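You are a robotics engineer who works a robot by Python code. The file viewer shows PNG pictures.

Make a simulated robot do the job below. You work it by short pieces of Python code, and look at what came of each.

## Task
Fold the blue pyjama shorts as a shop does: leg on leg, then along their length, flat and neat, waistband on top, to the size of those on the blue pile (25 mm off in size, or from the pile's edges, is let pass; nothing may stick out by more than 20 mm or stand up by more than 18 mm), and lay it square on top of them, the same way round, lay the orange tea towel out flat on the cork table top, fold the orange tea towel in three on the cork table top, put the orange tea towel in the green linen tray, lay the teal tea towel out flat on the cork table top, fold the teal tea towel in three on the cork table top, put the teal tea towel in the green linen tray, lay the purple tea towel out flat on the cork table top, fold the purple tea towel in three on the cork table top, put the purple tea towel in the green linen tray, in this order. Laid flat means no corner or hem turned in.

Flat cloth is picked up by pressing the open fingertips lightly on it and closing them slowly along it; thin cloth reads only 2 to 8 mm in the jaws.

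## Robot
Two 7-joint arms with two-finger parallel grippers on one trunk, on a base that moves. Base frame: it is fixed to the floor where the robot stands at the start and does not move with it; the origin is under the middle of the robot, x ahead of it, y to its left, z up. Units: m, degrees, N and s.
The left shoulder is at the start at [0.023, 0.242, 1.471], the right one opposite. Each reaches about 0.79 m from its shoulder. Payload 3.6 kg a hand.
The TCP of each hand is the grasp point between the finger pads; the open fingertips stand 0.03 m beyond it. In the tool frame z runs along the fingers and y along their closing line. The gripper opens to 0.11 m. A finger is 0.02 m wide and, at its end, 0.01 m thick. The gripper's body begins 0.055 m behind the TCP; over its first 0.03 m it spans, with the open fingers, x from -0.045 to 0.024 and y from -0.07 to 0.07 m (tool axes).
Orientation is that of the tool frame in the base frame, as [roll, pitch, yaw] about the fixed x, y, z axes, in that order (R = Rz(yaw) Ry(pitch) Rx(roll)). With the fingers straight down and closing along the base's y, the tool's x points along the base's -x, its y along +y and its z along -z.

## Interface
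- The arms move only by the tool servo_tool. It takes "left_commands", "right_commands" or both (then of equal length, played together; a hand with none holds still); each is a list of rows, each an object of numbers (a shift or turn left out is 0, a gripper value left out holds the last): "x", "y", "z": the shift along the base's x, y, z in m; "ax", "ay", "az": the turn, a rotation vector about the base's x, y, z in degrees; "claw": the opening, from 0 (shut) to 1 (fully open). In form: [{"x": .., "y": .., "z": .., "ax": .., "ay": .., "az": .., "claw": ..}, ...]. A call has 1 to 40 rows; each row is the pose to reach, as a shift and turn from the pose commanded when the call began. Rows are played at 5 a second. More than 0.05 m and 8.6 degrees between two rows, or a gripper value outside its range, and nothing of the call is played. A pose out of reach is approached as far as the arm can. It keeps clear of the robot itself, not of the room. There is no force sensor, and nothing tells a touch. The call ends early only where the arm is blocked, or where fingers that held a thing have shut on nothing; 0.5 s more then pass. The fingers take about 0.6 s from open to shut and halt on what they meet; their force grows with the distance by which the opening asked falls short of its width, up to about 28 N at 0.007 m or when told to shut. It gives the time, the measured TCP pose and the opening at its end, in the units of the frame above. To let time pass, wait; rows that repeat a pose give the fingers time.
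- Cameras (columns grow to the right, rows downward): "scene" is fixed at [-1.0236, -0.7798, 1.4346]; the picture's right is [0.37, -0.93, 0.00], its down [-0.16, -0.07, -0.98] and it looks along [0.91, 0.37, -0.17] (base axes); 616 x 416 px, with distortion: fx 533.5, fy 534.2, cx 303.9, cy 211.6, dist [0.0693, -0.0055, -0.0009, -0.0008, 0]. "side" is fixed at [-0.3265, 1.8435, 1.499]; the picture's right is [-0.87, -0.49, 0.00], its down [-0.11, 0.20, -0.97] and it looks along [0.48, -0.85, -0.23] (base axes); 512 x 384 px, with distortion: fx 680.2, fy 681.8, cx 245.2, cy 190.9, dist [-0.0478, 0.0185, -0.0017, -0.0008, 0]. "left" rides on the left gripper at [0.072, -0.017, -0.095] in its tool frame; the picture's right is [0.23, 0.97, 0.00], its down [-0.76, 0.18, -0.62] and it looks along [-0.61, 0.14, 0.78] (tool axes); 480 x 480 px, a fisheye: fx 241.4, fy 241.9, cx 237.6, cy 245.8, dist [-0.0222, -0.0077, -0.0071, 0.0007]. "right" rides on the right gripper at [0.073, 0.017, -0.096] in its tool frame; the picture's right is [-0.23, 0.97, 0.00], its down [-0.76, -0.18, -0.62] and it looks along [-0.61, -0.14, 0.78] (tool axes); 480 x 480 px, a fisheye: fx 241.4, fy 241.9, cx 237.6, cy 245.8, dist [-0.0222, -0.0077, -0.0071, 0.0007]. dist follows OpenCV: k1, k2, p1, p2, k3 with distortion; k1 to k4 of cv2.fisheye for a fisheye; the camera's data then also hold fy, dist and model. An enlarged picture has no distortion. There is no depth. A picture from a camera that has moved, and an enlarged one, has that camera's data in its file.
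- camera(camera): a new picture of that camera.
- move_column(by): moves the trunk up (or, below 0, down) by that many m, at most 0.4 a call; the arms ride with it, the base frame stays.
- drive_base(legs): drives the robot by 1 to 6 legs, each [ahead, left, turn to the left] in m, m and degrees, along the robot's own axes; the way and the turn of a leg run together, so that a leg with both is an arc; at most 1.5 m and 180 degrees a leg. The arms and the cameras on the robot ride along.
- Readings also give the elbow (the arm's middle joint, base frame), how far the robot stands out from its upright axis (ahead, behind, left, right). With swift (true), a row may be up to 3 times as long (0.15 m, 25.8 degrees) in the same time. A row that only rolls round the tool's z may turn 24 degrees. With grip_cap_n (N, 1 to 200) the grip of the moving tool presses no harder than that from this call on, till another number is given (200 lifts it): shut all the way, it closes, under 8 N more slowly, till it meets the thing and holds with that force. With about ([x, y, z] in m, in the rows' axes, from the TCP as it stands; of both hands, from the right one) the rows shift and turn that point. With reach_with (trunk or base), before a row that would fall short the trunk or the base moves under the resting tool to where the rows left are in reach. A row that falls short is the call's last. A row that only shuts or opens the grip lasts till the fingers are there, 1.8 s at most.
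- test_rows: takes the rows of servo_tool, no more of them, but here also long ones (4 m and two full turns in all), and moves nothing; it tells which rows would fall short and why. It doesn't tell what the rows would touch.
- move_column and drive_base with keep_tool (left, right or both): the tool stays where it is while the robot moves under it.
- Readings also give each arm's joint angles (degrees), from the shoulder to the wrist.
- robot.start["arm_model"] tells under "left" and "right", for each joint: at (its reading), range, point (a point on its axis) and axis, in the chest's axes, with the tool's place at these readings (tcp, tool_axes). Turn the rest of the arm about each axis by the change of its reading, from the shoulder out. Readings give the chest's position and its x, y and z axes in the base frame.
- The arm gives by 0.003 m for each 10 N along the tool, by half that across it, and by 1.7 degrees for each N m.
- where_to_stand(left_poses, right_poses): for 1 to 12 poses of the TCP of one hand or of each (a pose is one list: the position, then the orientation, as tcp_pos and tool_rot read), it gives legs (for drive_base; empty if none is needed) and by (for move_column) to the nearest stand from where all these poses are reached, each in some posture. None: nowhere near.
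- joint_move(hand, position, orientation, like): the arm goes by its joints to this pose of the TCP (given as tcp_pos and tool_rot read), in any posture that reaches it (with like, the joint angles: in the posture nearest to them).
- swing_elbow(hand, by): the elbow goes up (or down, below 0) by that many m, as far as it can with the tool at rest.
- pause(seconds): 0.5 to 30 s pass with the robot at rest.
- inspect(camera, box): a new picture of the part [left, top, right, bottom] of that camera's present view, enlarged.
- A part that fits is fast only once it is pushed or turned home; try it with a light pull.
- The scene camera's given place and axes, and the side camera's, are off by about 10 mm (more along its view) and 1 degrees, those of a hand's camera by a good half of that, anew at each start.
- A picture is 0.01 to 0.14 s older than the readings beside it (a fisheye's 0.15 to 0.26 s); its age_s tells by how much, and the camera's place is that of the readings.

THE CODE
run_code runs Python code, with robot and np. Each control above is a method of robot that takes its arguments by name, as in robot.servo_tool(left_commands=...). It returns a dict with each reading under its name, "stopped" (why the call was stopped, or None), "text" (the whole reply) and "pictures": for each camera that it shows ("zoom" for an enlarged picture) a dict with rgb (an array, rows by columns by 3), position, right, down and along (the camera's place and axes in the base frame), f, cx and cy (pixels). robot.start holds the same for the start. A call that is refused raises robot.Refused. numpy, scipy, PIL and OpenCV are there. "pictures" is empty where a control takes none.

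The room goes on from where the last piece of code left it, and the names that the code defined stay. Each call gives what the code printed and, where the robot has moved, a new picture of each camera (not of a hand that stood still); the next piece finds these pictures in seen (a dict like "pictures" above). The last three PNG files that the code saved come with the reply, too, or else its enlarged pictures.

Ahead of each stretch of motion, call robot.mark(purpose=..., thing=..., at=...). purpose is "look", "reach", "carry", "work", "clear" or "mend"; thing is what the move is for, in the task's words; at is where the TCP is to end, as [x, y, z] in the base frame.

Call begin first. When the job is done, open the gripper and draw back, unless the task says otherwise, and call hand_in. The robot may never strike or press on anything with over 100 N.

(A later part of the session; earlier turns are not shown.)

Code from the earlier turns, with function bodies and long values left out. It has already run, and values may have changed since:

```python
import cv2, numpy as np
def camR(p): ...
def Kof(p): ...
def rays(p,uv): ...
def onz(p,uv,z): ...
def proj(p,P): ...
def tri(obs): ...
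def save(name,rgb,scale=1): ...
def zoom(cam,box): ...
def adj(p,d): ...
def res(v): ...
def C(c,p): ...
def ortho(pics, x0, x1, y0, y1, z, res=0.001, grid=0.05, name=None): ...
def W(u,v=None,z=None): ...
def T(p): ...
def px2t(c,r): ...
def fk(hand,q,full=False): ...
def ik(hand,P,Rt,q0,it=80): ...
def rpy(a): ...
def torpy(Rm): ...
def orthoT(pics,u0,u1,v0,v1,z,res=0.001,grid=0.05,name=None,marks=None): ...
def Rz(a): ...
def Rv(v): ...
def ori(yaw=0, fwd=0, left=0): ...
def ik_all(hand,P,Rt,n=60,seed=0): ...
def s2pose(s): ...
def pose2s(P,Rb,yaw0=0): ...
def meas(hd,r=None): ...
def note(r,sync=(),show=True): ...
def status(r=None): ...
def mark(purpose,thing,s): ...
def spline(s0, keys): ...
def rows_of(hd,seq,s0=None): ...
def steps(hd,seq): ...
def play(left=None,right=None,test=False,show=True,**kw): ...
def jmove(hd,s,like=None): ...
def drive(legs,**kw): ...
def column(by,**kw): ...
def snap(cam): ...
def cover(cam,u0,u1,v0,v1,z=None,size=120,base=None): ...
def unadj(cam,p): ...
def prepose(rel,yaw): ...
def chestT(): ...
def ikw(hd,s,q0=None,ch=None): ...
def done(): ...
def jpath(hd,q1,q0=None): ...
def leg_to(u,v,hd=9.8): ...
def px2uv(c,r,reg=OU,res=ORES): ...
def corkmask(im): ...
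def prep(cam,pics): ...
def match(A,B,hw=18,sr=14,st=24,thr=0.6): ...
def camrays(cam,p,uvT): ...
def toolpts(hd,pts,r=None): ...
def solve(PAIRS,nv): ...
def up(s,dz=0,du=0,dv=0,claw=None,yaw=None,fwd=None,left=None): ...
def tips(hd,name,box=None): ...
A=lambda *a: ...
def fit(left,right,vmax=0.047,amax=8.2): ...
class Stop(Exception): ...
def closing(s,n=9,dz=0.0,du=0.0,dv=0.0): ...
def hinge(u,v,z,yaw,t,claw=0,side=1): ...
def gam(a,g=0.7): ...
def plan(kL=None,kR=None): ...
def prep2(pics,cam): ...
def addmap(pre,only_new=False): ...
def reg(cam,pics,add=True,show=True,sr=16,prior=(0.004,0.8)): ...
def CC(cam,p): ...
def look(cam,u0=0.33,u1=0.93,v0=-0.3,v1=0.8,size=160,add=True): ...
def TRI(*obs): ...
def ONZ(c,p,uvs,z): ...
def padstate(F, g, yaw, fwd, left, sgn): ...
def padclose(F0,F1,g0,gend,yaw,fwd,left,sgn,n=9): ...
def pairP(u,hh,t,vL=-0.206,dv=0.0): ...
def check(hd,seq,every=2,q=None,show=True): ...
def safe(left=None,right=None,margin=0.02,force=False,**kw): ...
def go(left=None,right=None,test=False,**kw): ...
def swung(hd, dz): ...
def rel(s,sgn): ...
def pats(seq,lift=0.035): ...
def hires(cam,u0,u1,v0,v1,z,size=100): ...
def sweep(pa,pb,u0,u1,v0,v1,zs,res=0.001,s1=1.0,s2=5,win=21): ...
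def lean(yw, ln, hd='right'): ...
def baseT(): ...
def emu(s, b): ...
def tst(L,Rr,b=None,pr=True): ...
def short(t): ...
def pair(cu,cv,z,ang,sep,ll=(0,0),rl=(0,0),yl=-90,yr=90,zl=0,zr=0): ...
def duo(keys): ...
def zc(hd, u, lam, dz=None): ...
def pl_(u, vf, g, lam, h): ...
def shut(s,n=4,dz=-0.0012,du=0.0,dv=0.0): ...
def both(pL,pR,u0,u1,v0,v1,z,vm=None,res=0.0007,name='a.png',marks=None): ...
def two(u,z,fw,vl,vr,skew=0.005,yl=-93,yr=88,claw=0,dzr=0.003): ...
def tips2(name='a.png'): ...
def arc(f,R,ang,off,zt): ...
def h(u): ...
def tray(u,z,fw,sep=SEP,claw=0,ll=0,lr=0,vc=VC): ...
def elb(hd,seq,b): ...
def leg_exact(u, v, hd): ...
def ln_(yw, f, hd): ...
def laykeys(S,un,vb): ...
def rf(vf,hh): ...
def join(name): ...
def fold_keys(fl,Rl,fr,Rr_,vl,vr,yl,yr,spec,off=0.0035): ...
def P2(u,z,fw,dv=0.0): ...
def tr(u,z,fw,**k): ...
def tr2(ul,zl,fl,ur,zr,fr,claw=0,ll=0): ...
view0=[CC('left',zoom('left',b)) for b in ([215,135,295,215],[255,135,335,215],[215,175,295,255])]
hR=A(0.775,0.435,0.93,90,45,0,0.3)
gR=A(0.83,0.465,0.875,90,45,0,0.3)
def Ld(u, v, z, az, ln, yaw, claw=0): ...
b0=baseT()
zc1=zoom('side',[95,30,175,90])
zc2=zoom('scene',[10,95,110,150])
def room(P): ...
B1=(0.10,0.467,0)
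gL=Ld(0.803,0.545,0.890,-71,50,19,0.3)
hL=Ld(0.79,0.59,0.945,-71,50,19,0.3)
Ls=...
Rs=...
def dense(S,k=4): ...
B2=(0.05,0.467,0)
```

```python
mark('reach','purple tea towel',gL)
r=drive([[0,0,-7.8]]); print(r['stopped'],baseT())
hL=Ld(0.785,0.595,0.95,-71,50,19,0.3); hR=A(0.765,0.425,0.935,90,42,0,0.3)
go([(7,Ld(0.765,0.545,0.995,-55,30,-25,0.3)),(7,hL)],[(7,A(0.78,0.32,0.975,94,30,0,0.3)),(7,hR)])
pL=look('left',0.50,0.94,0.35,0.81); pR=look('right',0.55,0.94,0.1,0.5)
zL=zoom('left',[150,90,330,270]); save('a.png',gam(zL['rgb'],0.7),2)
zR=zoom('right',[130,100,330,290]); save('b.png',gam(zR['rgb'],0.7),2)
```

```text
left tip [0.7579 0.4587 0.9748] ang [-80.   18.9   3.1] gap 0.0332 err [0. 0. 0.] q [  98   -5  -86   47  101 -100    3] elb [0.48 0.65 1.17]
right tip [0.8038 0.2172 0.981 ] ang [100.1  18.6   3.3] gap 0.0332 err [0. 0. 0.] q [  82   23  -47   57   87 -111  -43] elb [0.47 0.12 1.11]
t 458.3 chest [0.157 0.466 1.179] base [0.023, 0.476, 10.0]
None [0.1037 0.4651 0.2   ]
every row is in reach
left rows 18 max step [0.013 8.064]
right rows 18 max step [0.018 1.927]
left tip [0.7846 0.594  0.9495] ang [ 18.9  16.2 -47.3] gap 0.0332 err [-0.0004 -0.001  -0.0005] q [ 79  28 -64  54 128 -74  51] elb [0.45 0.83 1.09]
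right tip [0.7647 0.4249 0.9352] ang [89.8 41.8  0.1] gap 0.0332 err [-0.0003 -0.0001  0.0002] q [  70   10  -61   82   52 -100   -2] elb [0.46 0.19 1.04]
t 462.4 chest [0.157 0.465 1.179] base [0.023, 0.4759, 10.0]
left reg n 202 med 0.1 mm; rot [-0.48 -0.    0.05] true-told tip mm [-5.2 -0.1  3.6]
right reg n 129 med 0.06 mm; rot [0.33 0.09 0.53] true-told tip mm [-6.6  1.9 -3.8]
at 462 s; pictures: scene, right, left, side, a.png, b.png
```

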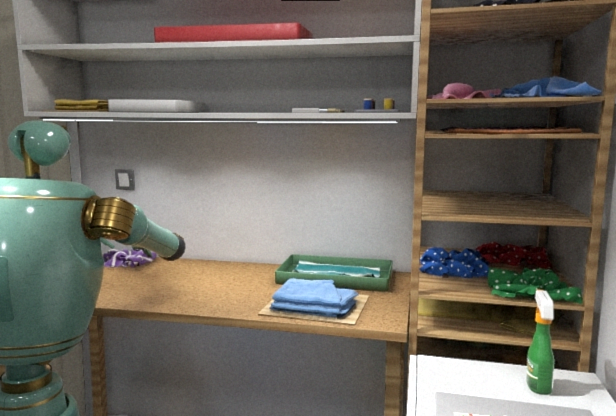

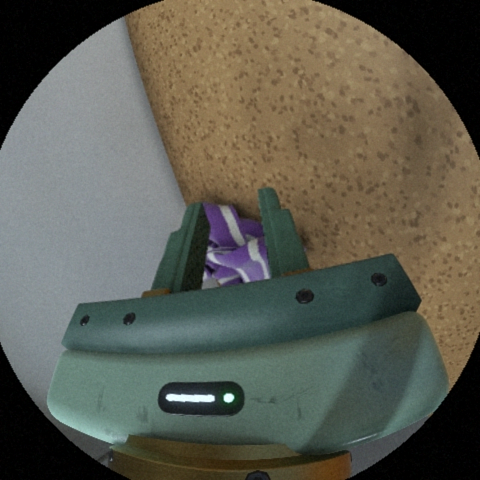

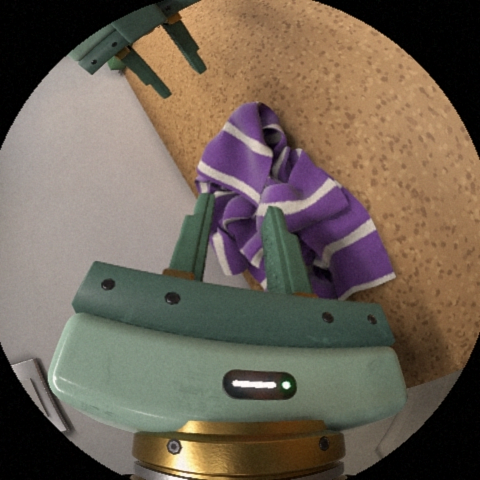

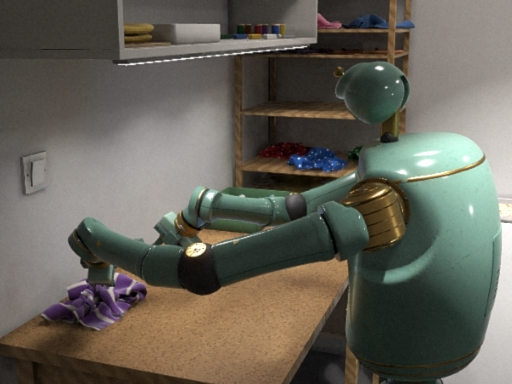

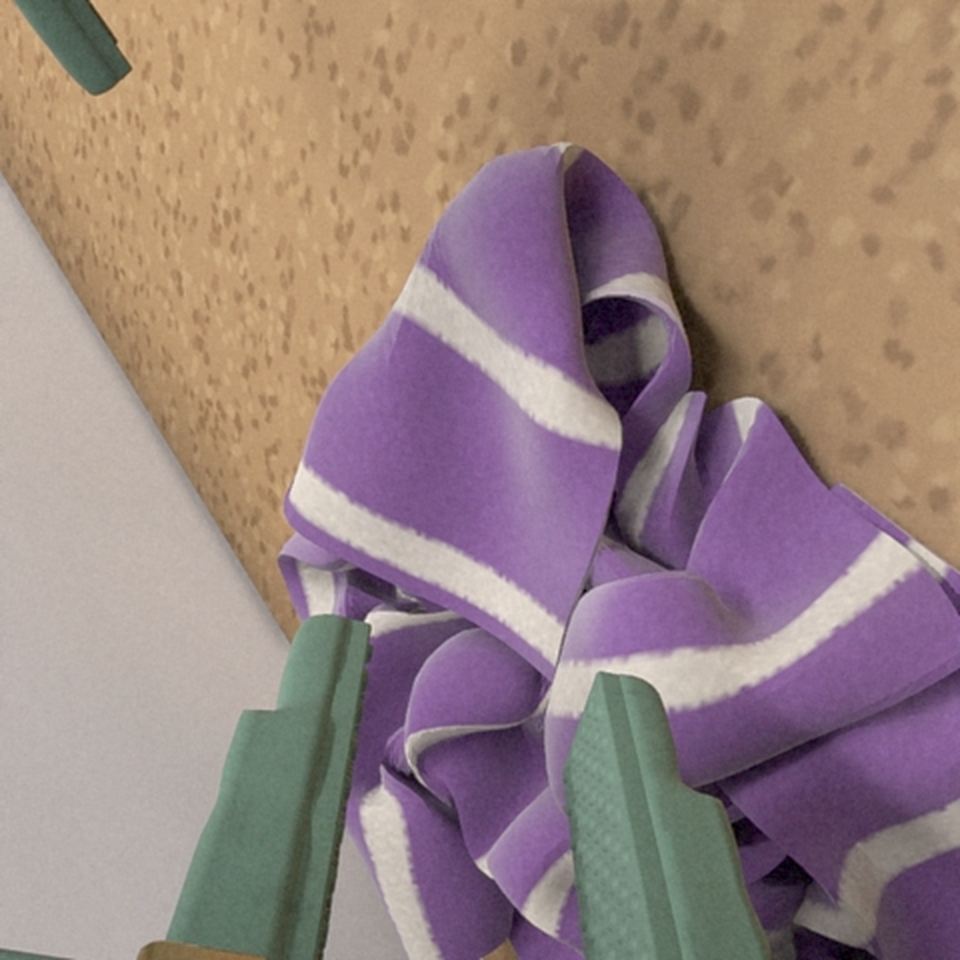

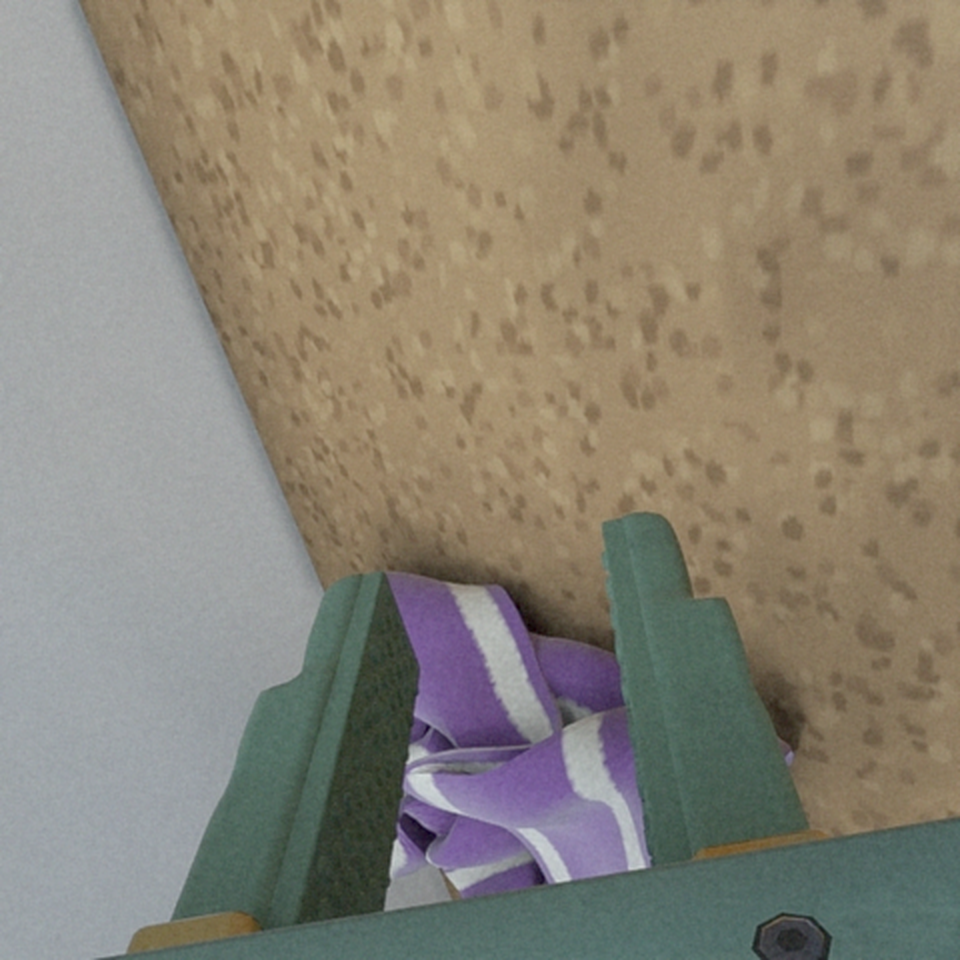

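```python
zR2=zoom('right',[195,190,275,270]); save('a.png',gam(zR2['rgb'],0.8),2)
zC2=zoom('scene',[125,240,170,272]); save('b.png',gam(zC2['rgb'],0.7),2)
zL2=zoom('left',[190,140,290,240]); save('c.png',gam(zL2['rgb'],0.8),2)
```

```text
at 462 s; pictures: a.png, b.png, c.png
```

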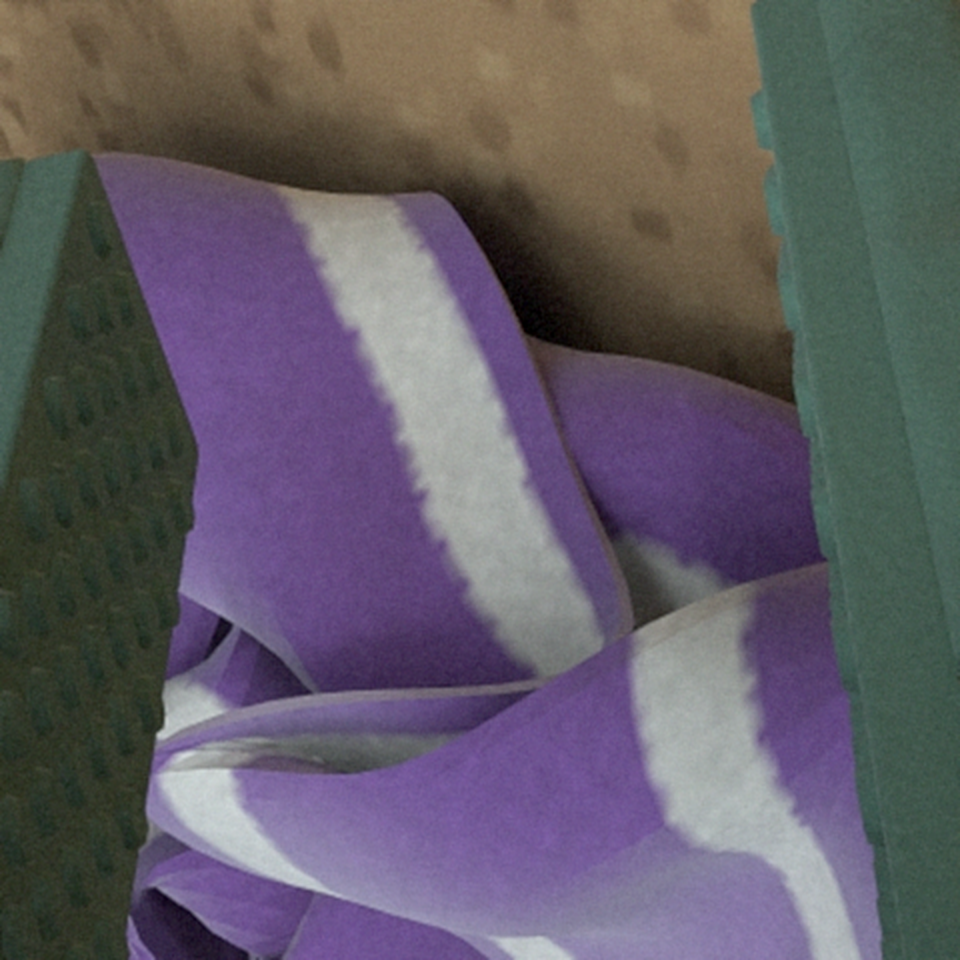

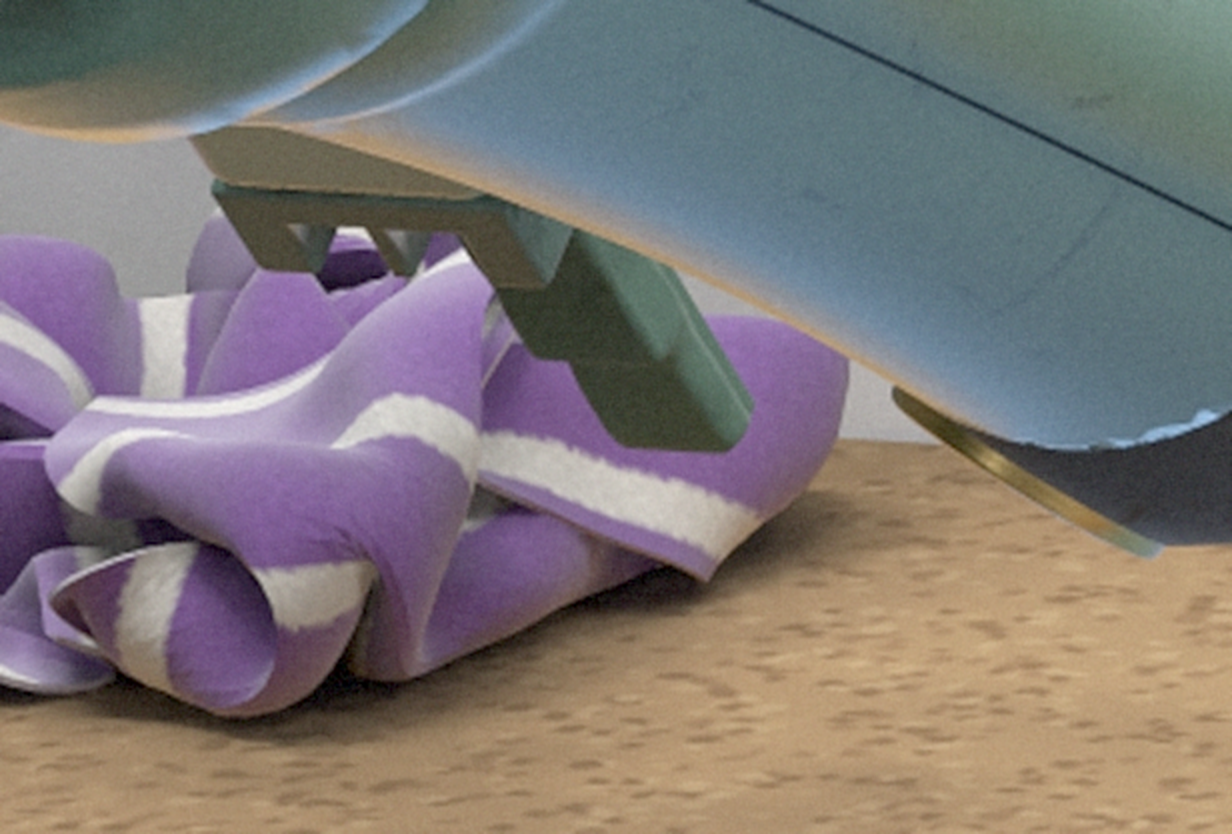

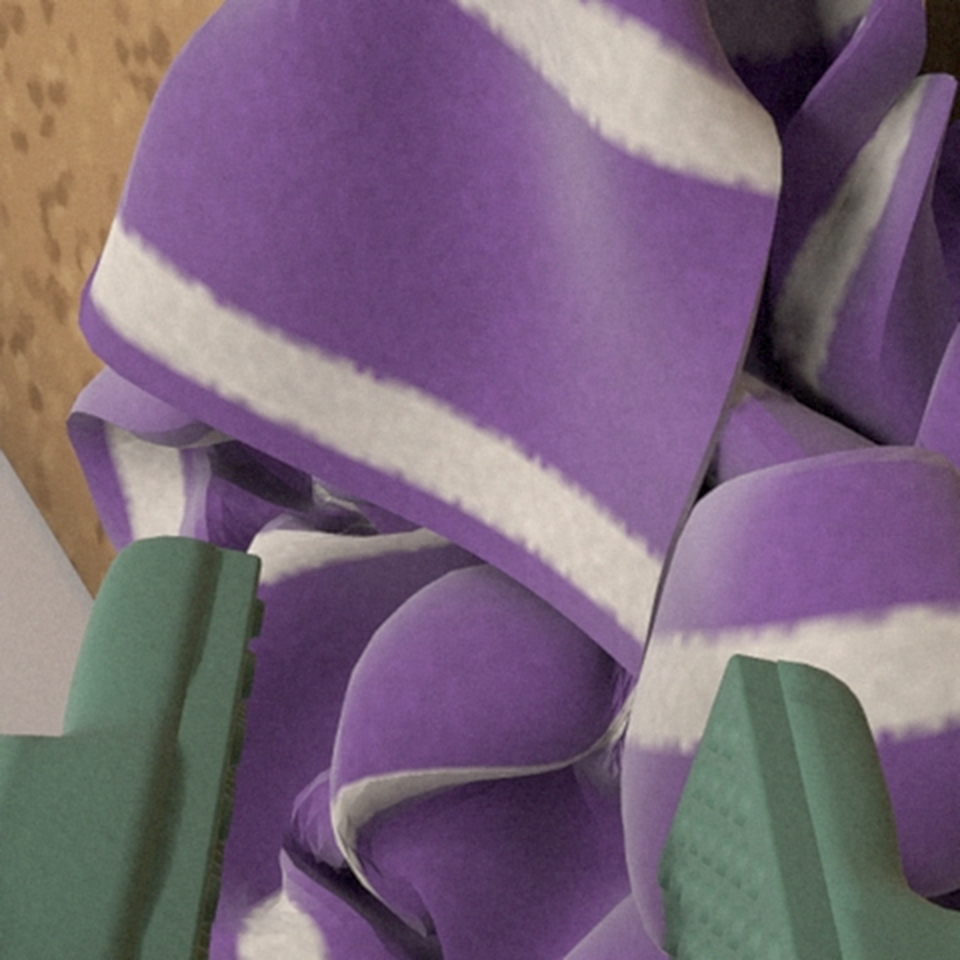

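```python
save('a.png',gam(view0[0]['rgb'],0.75),2)
zL3=zoom('left',[235,125,315,205]); save('b.png',gam(zL3['rgb'],0.75),2)
def T2(*obs):
    X,e=tri([(p,h(uv)) for p,uv in obs]); return np.round(T(X),4),np.round(e,4)
c2=CC('left',zL2)
print('corner',T2((view0[1],(276,470)),(c2,(638,680))))
print('hem stripe inner',T2((view0[1],(162,467)),(c2,(664,560))))
print('lobe cusp',T2((view0[1],(600,655)),(c2,(330,775))))
```

```text
corner (array([0.8188, 0.5697, 0.8922]), array([0.0002, 0.0002]))
hem stripe inner (array([0.8041, 0.5655, 0.8953]), array([0.0002, 0.0002]))
lobe cusp (array([0.8148, 0.5767, 0.9437]), array([0.0037, 0.0037]))
at 462 s; pictures: a.png, b.png
```

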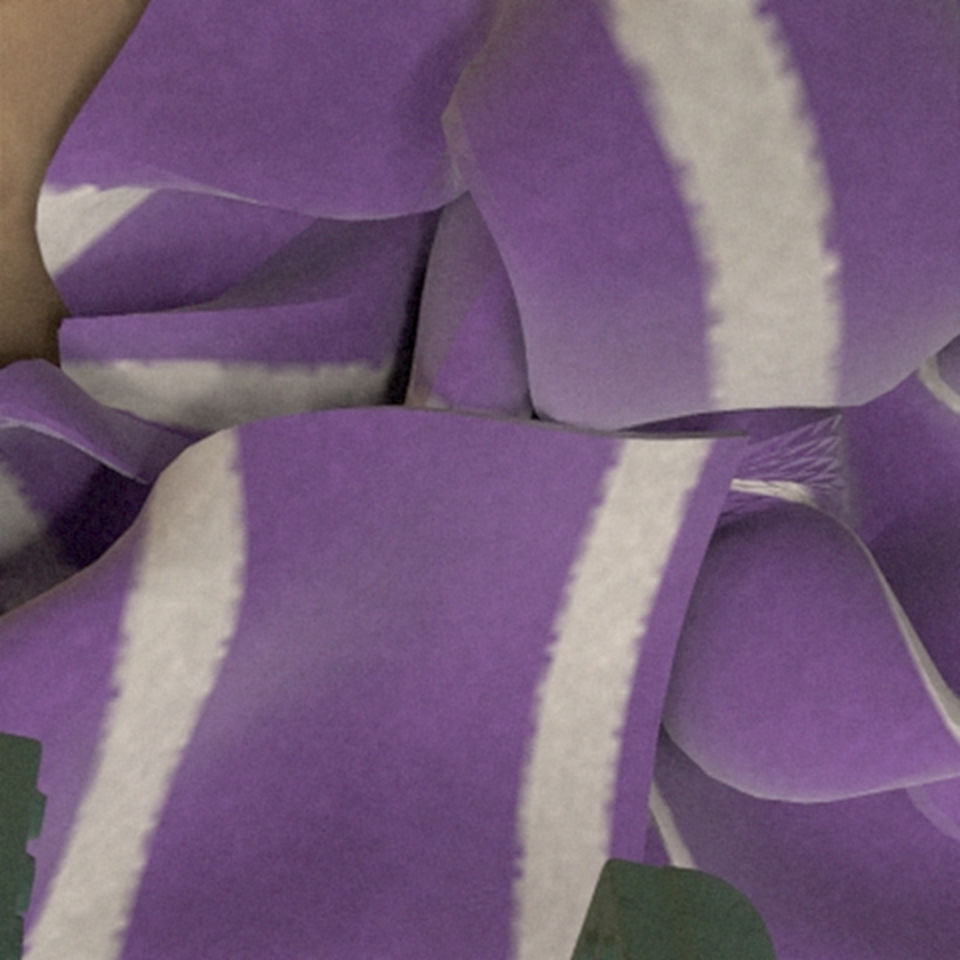

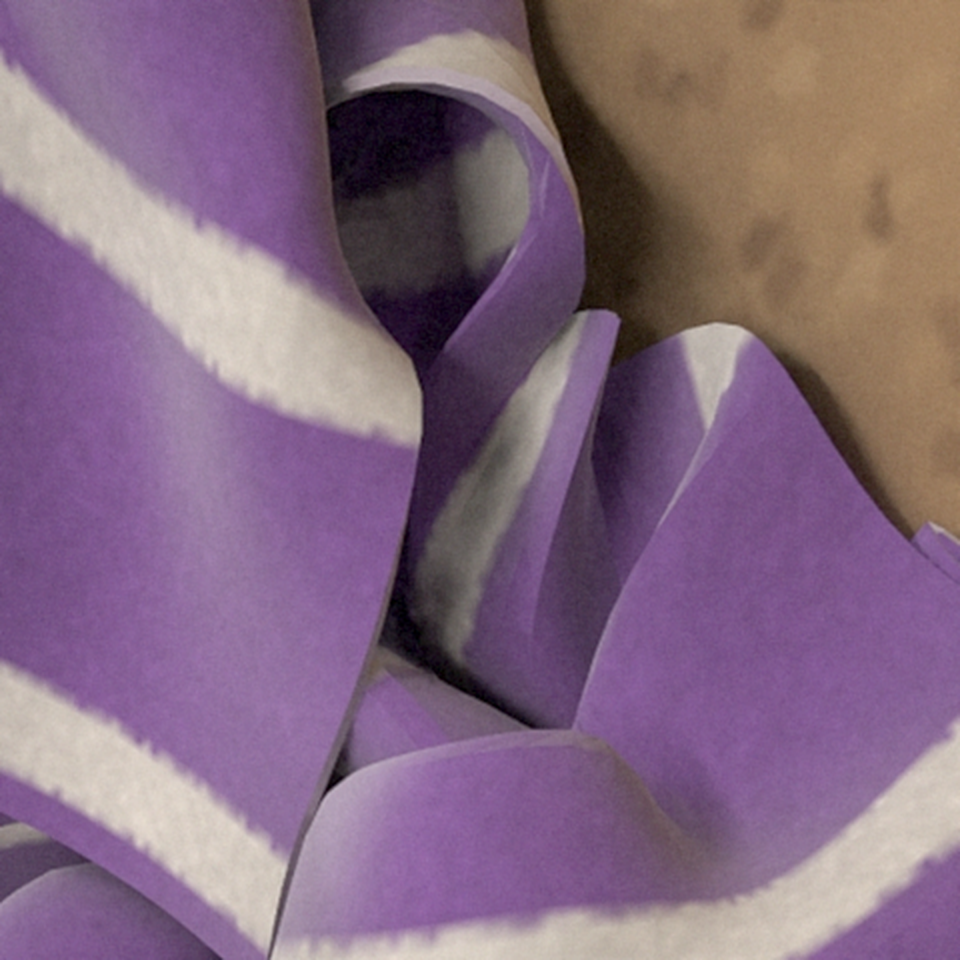

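```python
c3=CC('left',zL3)
print('stripe2',T2((view0[0],(237,426)),(c3,(420,447))))
curve=np.array([(420,447),(405,540),(381,640),(352,728),(326,792),(290,862),(270,955)],float)
tt=np.linspace(0,len(curve)-1,200); cv=np.c_[np.interp(tt,range(len(curve)),curve[:,0]),np.interp(tt,range(len(curve)),curve[:,1])]
for p in [(300,412),(380,406),(460,411),(540,421),(620,434)]:
    rs=[T2((view0[0],p),(c3,tuple(q))) for q in cv]; i=int(np.argmin([r_[1][0] for r_ in rs])); print(p,np.round(cv[i]),rs[i])
print('cusp',T2((view0[0],(468,190)),(c3,(580,730))))
print('pleat tip',T2((view0[0],(62,320)),(c3,(617,315))))
print('pleat stripe end',T2((view0[0],(385,370)),(c3,(462,660))))
print('under fold',T2((view0[0],(432,390)),(c3,(385,680))))
print(T(view0[0]['position']),T(c3['position']))
```

```text
stripe2 (array([0.7712, 0.5505, 0.8908]), array([0.0003, 0.0003]))
(300, 412) [407. 526.] (array([0.776 , 0.5541, 0.8915]), array([0., 0.]))
(380, 406) [387. 615.] (array([0.7824, 0.5577, 0.892 ]), array([0., 0.]))
(460, 411) [360. 703.] (array([0.7902, 0.5604, 0.8918]), array([0., 0.]))
(540, 421) [329. 785.] (array([0.7978, 0.5628, 0.8923]), array([0., 0.]))
(620, 434) [291. 860.] (array([0.8045, 0.5655, 0.8946]), array([0., 0.]))
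cusp (array([0.7803, 0.5763, 0.8865]), array([0.0019, 0.0019]))
pleat tip (array([0.7605, 0.5475, 0.8711]), array([0.0002, 0.0002]))
pleat stripe end (array([0.7904, 0.5572, 0.8752]), array([0.0002, 0.0002]))
under fold (array([0.7869, 0.5609, 0.8913]), array([0.0002, 0.0002]))
[0.6643 0.6043 1.0976] [0.6747 0.6542 1.0537]
at 462 s; pictures: none, as the robot has not moved
```

```python
OFFL=np.array([0.0052,0.0,-0.0036]); az,ln=-68,55; fw_,lf_=ln*np.cos(np.radians(az)),ln*np.sin(np.radians(az)); yw=az+90
def PL(F,g=0.033): return padstate(np.array(F)+OFFL,g,yw,fw_,lf_,1)
F0=(0.770,0.578,0.908); F1=(0.7775,0.560,0.8845); F2=(0.7864,0.5374,0.884)
print(np.round([PL(F0),PL(F1),PL(F2)],4)); 
for F in(F1,F2): print(check('left',np.array([PL(F)])))
go([(3,PL(F0)),(3,PL(F1))],None,margin=0.012)
zL=zoom('left',[190,130,320,260]); save('a.png',gam(zL['rgb'],0.75),2)
zC=zoom('scene',[108,238,162,274]); save('b.png',gam(zC['rgb'],0.7),2)
zS=zoom('side',[80,255,160,320]); save('c.png',gam(zS['rgb'],0.7),2)
```

```text
[[  0.7787   0.5692   0.9179  22.      20.6034 -50.9951   0.3   ]
 [  0.7862   0.5512   0.8944  22.      20.6034 -50.9951   0.3   ]
 [  0.7951   0.5286   0.8939  22.      20.6034 -50.9951   0.3   ]]
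left ik err 0.0 {'body-table': (0.026, 0)}
0.026
left ik err 0.0 {'body-table': (0.025, 0)}
0.025
left ik err 0.0 {'body-table': (0.026, 5)}
every row is in reach
left rows 6 max step [0.016 2.484]
left tip [0.7859 0.5508 0.8945] ang [ 22.1  20.4 -50.8] gap 0.0332 err [-0.0004 -0.0004  0.    ] q [ 72  24 -64  52 125 -60  44] elb [0.45 0.81 1.06]
right tip [0.7648 0.4246 0.9352] ang [89.8 41.8  0.1] gap 0.0332 err [-0.0002 -0.0004  0.0002] q [  70   10  -61   82   53 -100   -2] elb [0.46 0.19 1.04]
t 464.3 chest [0.157 0.465 1.179] base [0.023, 0.4759, 10.0]
at 464 s; pictures: scene, left, side, a.png, b.png, c.png
```

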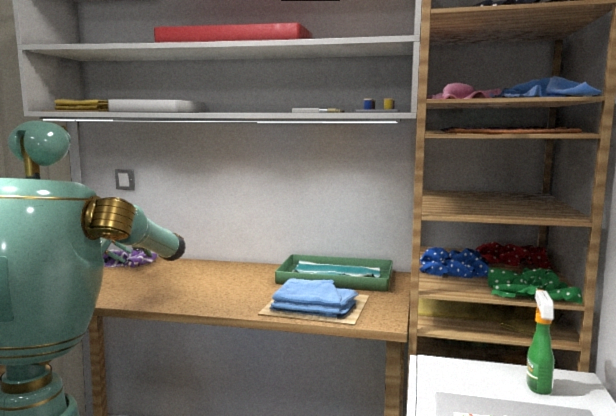

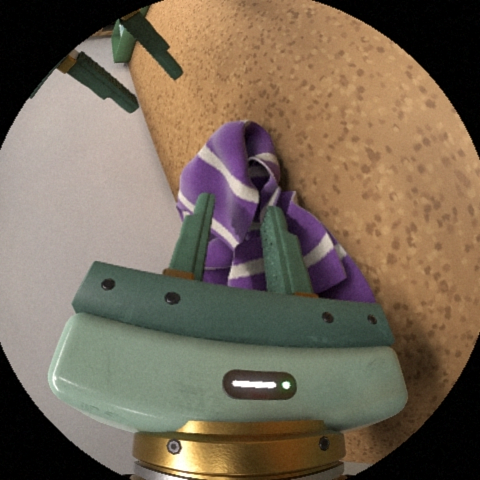

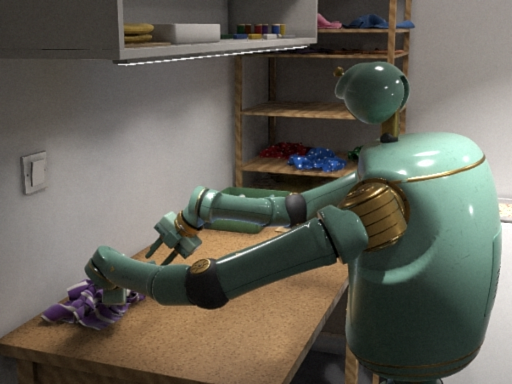

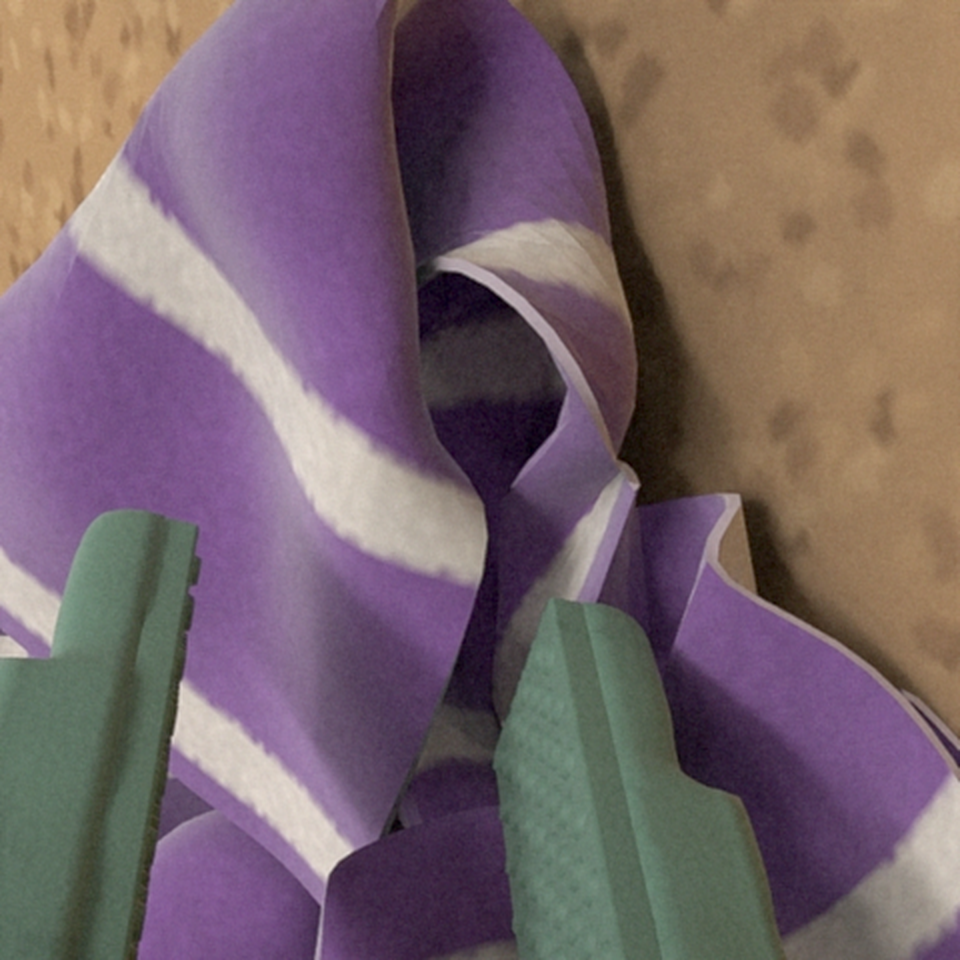

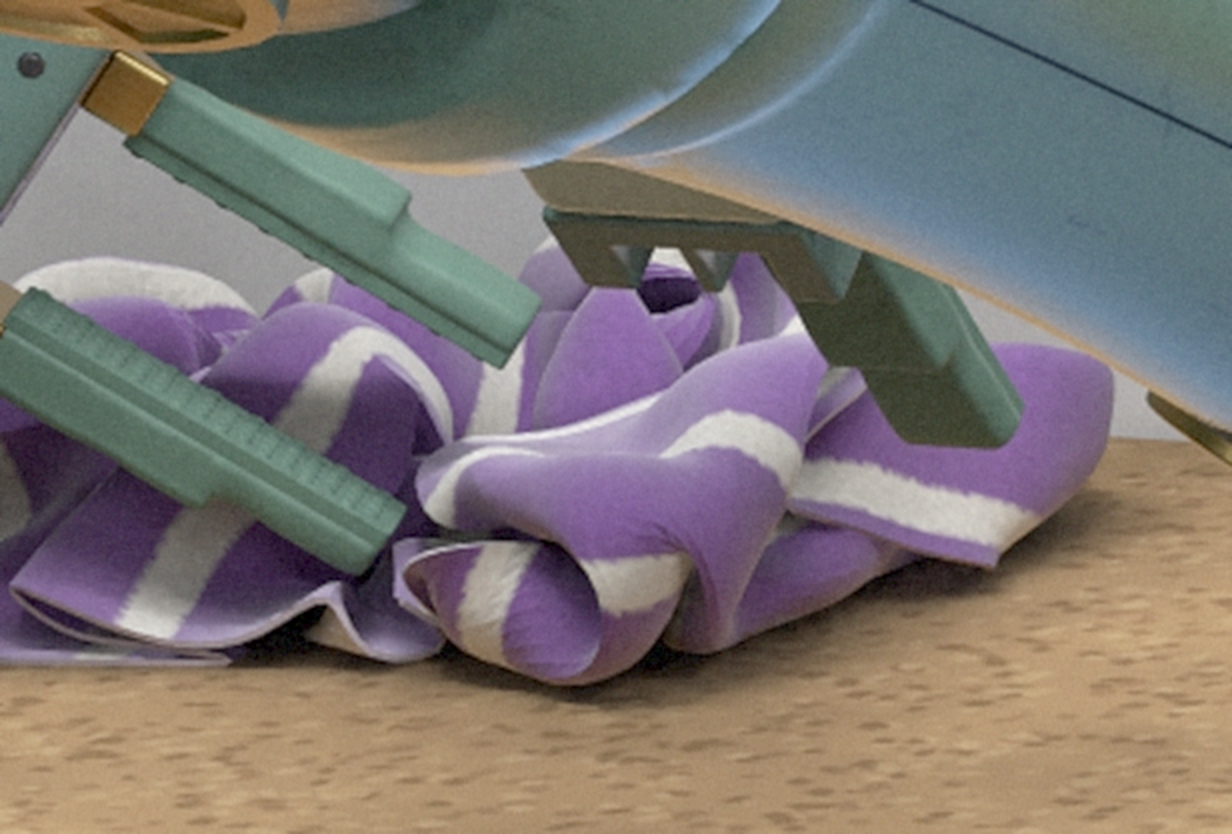

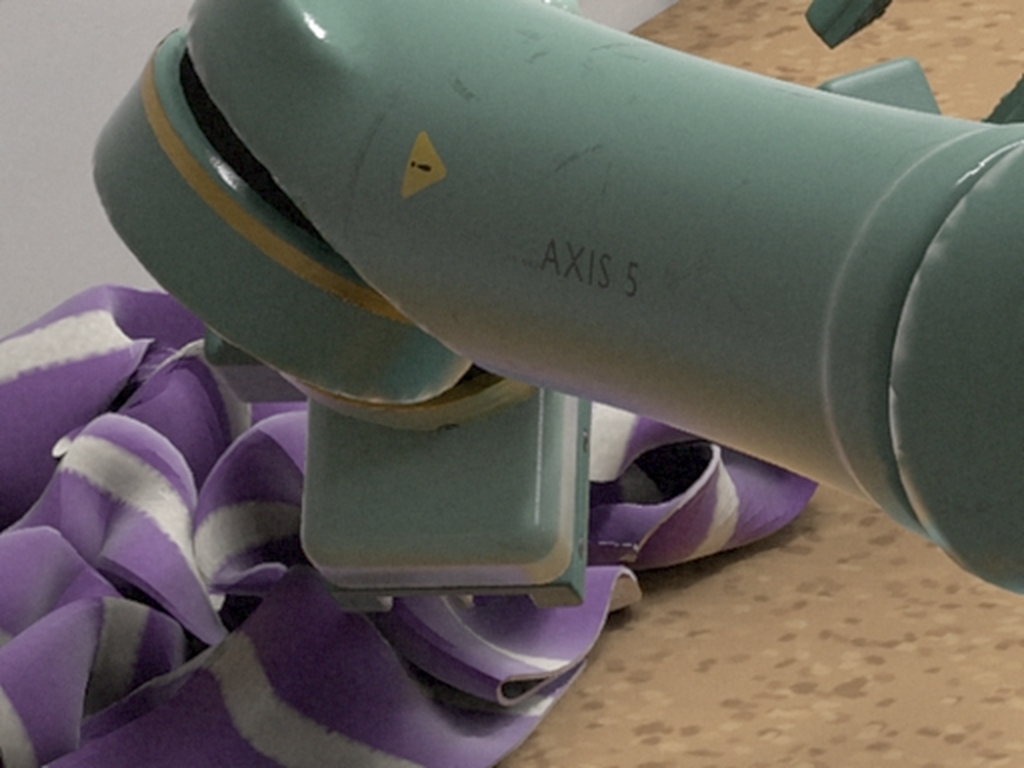

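```python
F1b=(0.781,0.555,0.8765); F2=(0.791,0.540,0.879)
go([(2,PL(F1b)),(3,PL(F2))],None,margin=0.012)
zL=zoom('left',[190,130,320,260]); save('a.png',gam(zL['rgb'],0.75),2)
zC=zoom('scene',[108,238,162,274]); save('b.png',gam(zC['rgb'],0.7),2)
```

```text
left ik err 0.0 {'body-table': (0.018, 2)}
every row is in reach
left rows 5 max step [0.007 0.   ]
left tip [0.7994 0.53   0.8886] ang [ 22.1  20.2 -50.8] gap 0.0332 err [-0.0004 -0.0012 -0.0004] q [ 74  18 -63  43 126 -62  40] elb [0.46 0.78 1.06]
right tip [0.7648 0.4245 0.9352] ang [89.8 41.8  0.1] gap 0.0332 err [-0.0002 -0.0005  0.0002] q [  70   10  -61   82   53 -100   -2] elb [0.46 0.19 1.04]
t 465.6 chest [0.157 0.465 1.179] base [0.023, 0.4759, 10.0]
at 466 s; pictures: scene, left, side, a.png, b.png
```

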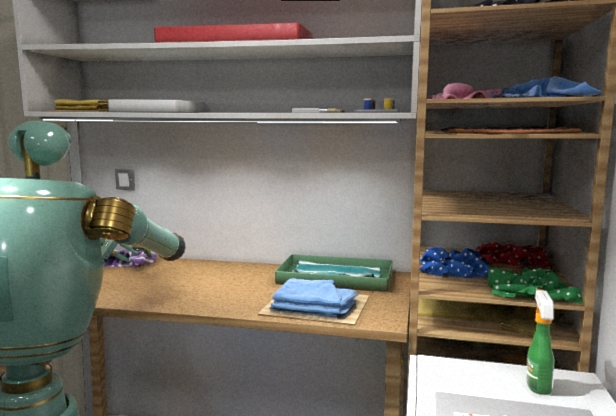

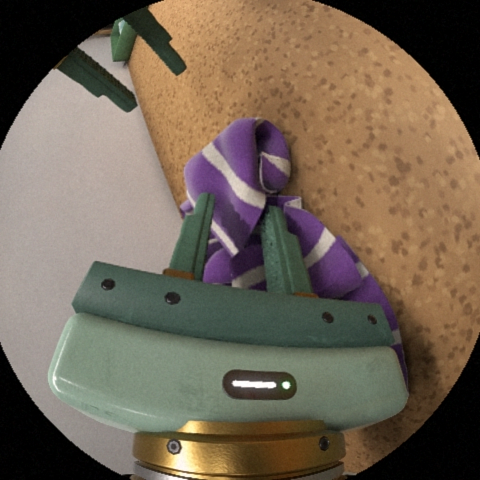

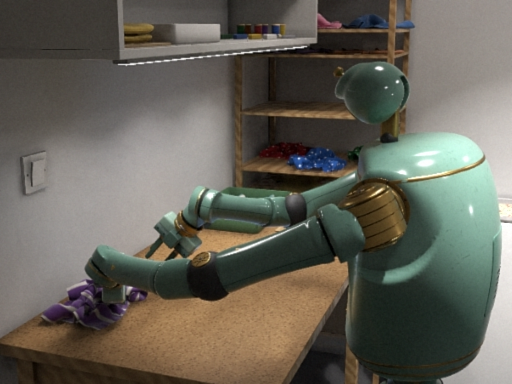

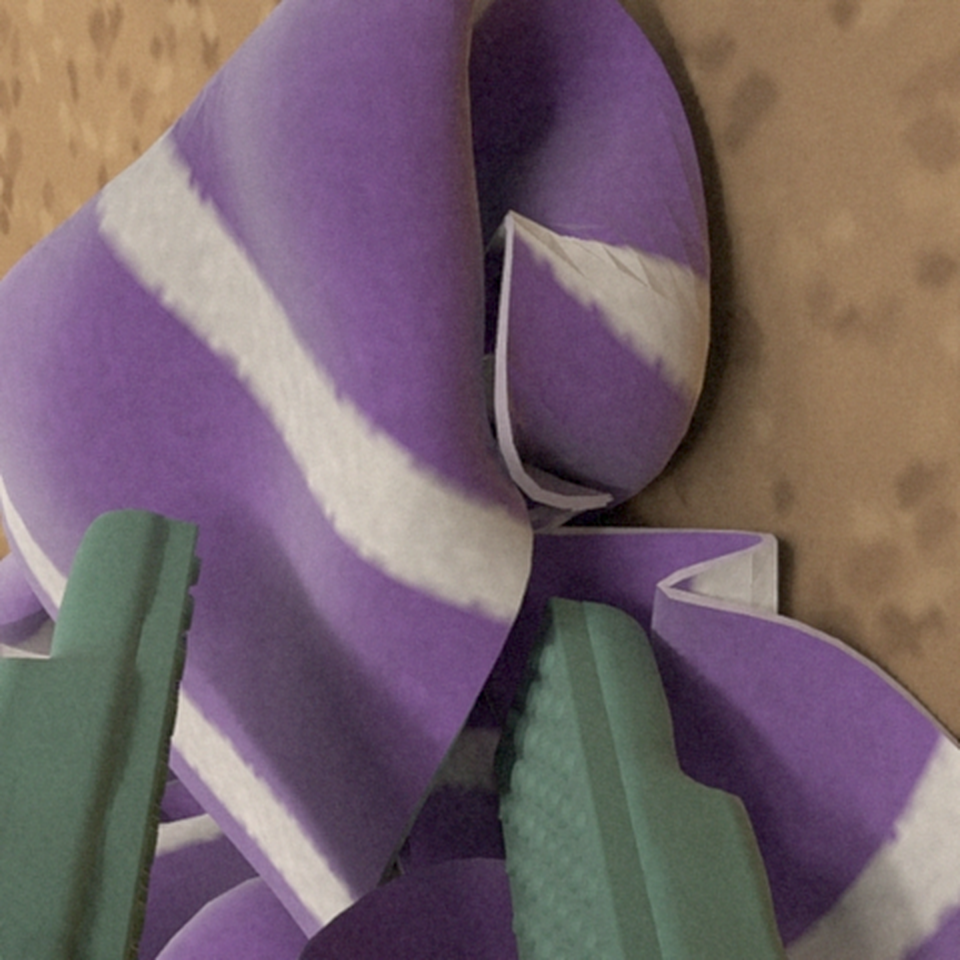

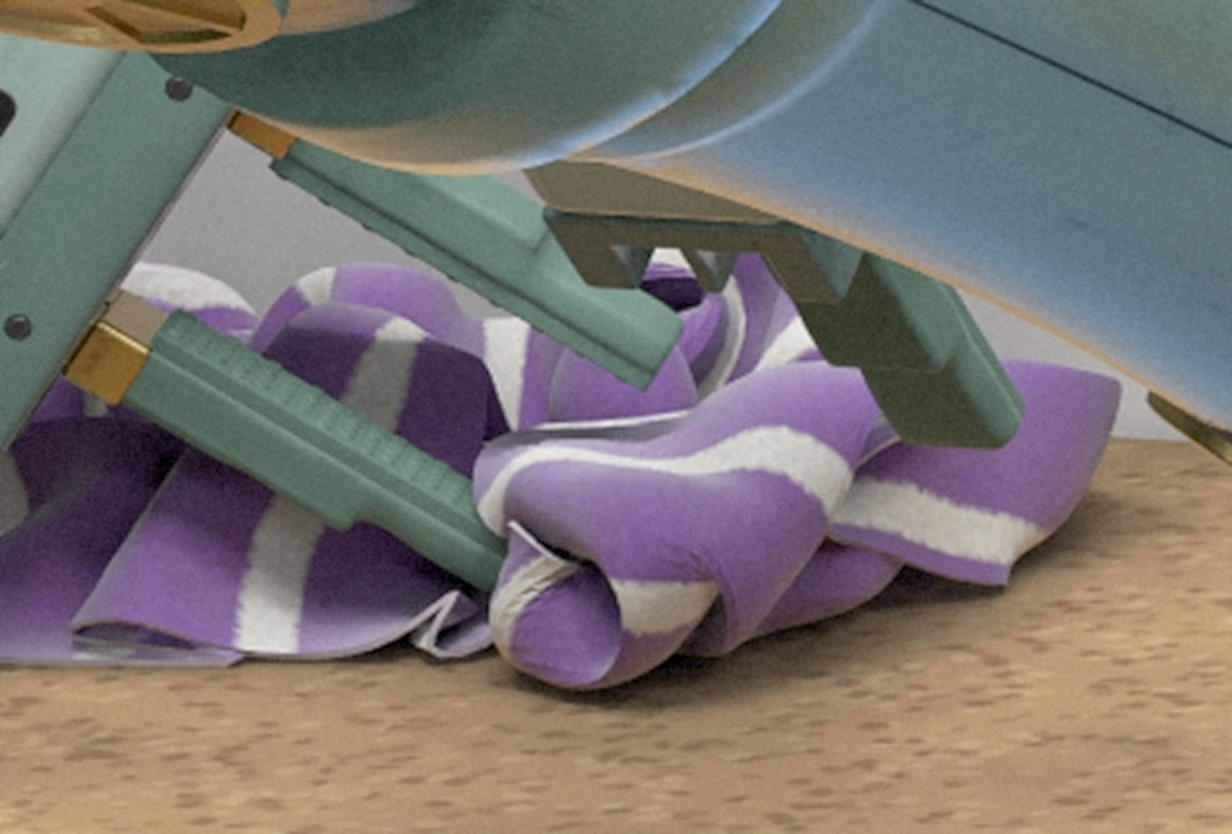

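```python
F3=(0.7925,0.5365,0.885); F4=(0.798,0.523,0.889)
go([(2,PL(F3)),(2,PL(F4))],None,margin=0.012)
zL=zoom('left',[190,130,320,260]); save('a.png',gam(zL['rgb'],0.75),2)
zC=zoom('scene',[108,238,162,274]); save('b.png',gam(zC['rgb'],0.7),2)
```

```text
left ik err 0.0002 {'body-table': (0.023, 0)}
every row is in reach
left rows 4 max step [0.008 0.   ]
left tip [0.8062 0.5132 0.899 ] ang [ 22.1  20.4 -50.8] gap 0.0332 err [-0.0006 -0.001   0.    ] q [ 75  14 -63  40 125 -62  41] elb [0.46 0.76 1.06]
right tip [0.7648 0.4246 0.9352] ang [89.8 41.8  0.1] gap 0.0332 err [-0.0002 -0.0004  0.0002] q [  70   10  -61   82   53 -100   -2] elb [0.46 0.19 1.04]
t 466.8 chest [0.157 0.465 1.179] base [0.023, 0.4759, 10.0]
at 467 s; pictures: scene, left, side, a.png, b.png
```

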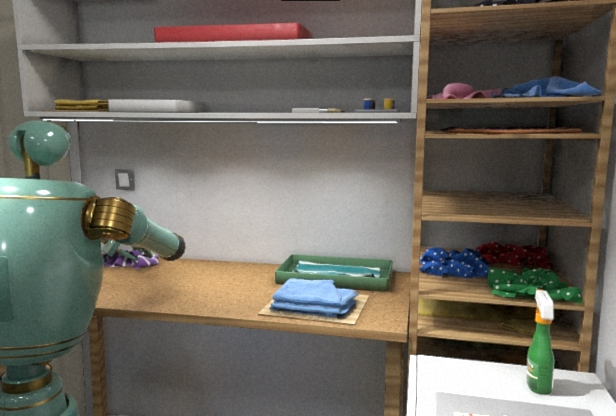

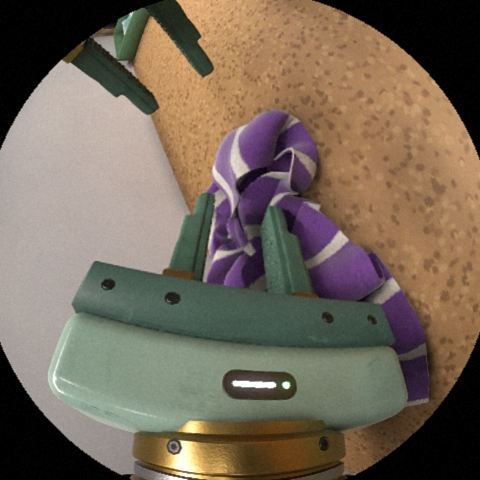

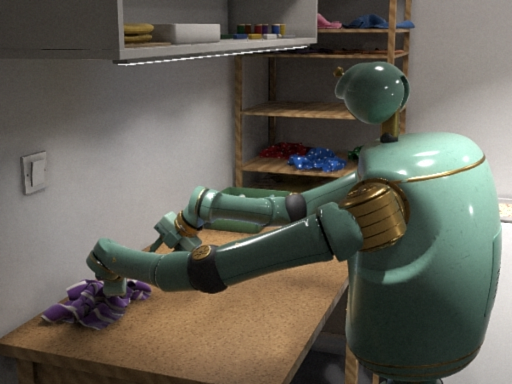

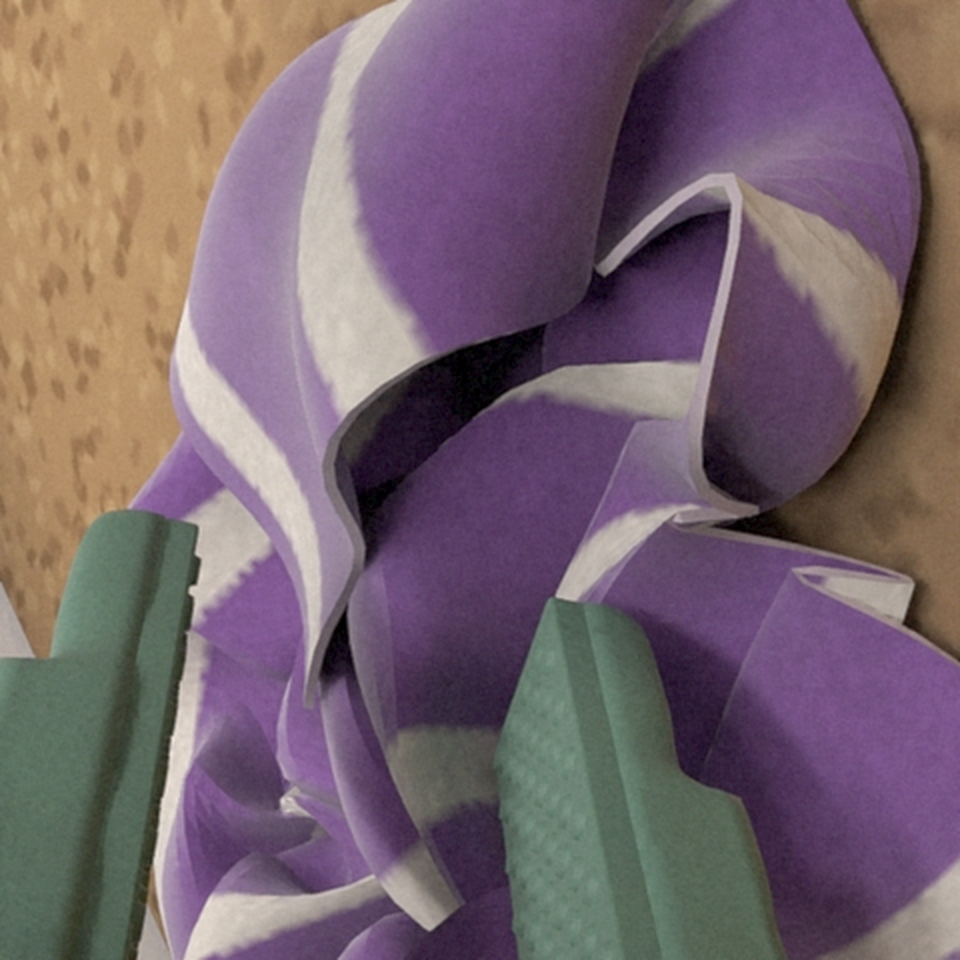

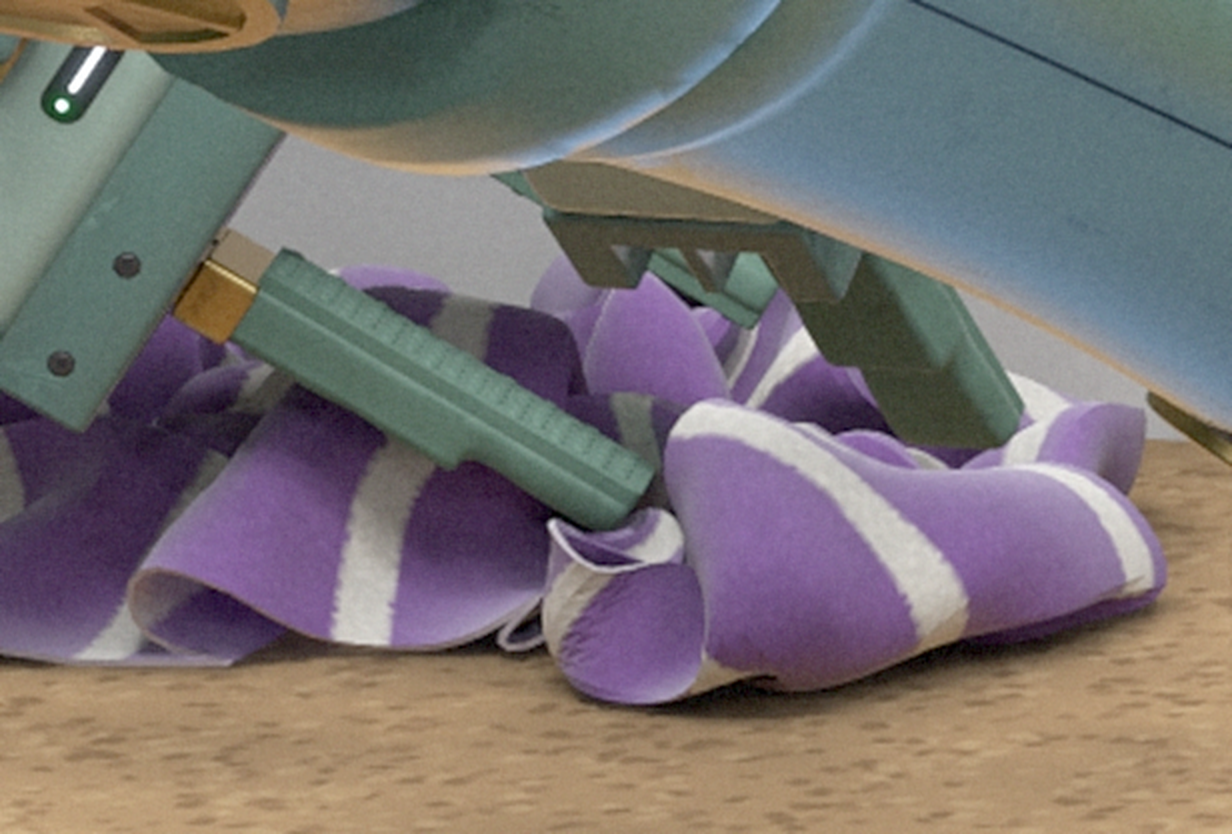

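```python
zL=zoom('left',[200,160,290,250]); save('a.png',gam(zL['rgb'],0.75),2)
zR=zoom('right',[170,170,300,300]); save('b.png',gam(zR['rgb'],0.75),2)
zS=zoom('side',[100,262,170,314]); save('c.png',gam(zS['rgb'],0.7),2)
```

```text
at 467 s; pictures: a.png, b.png, c.png
```

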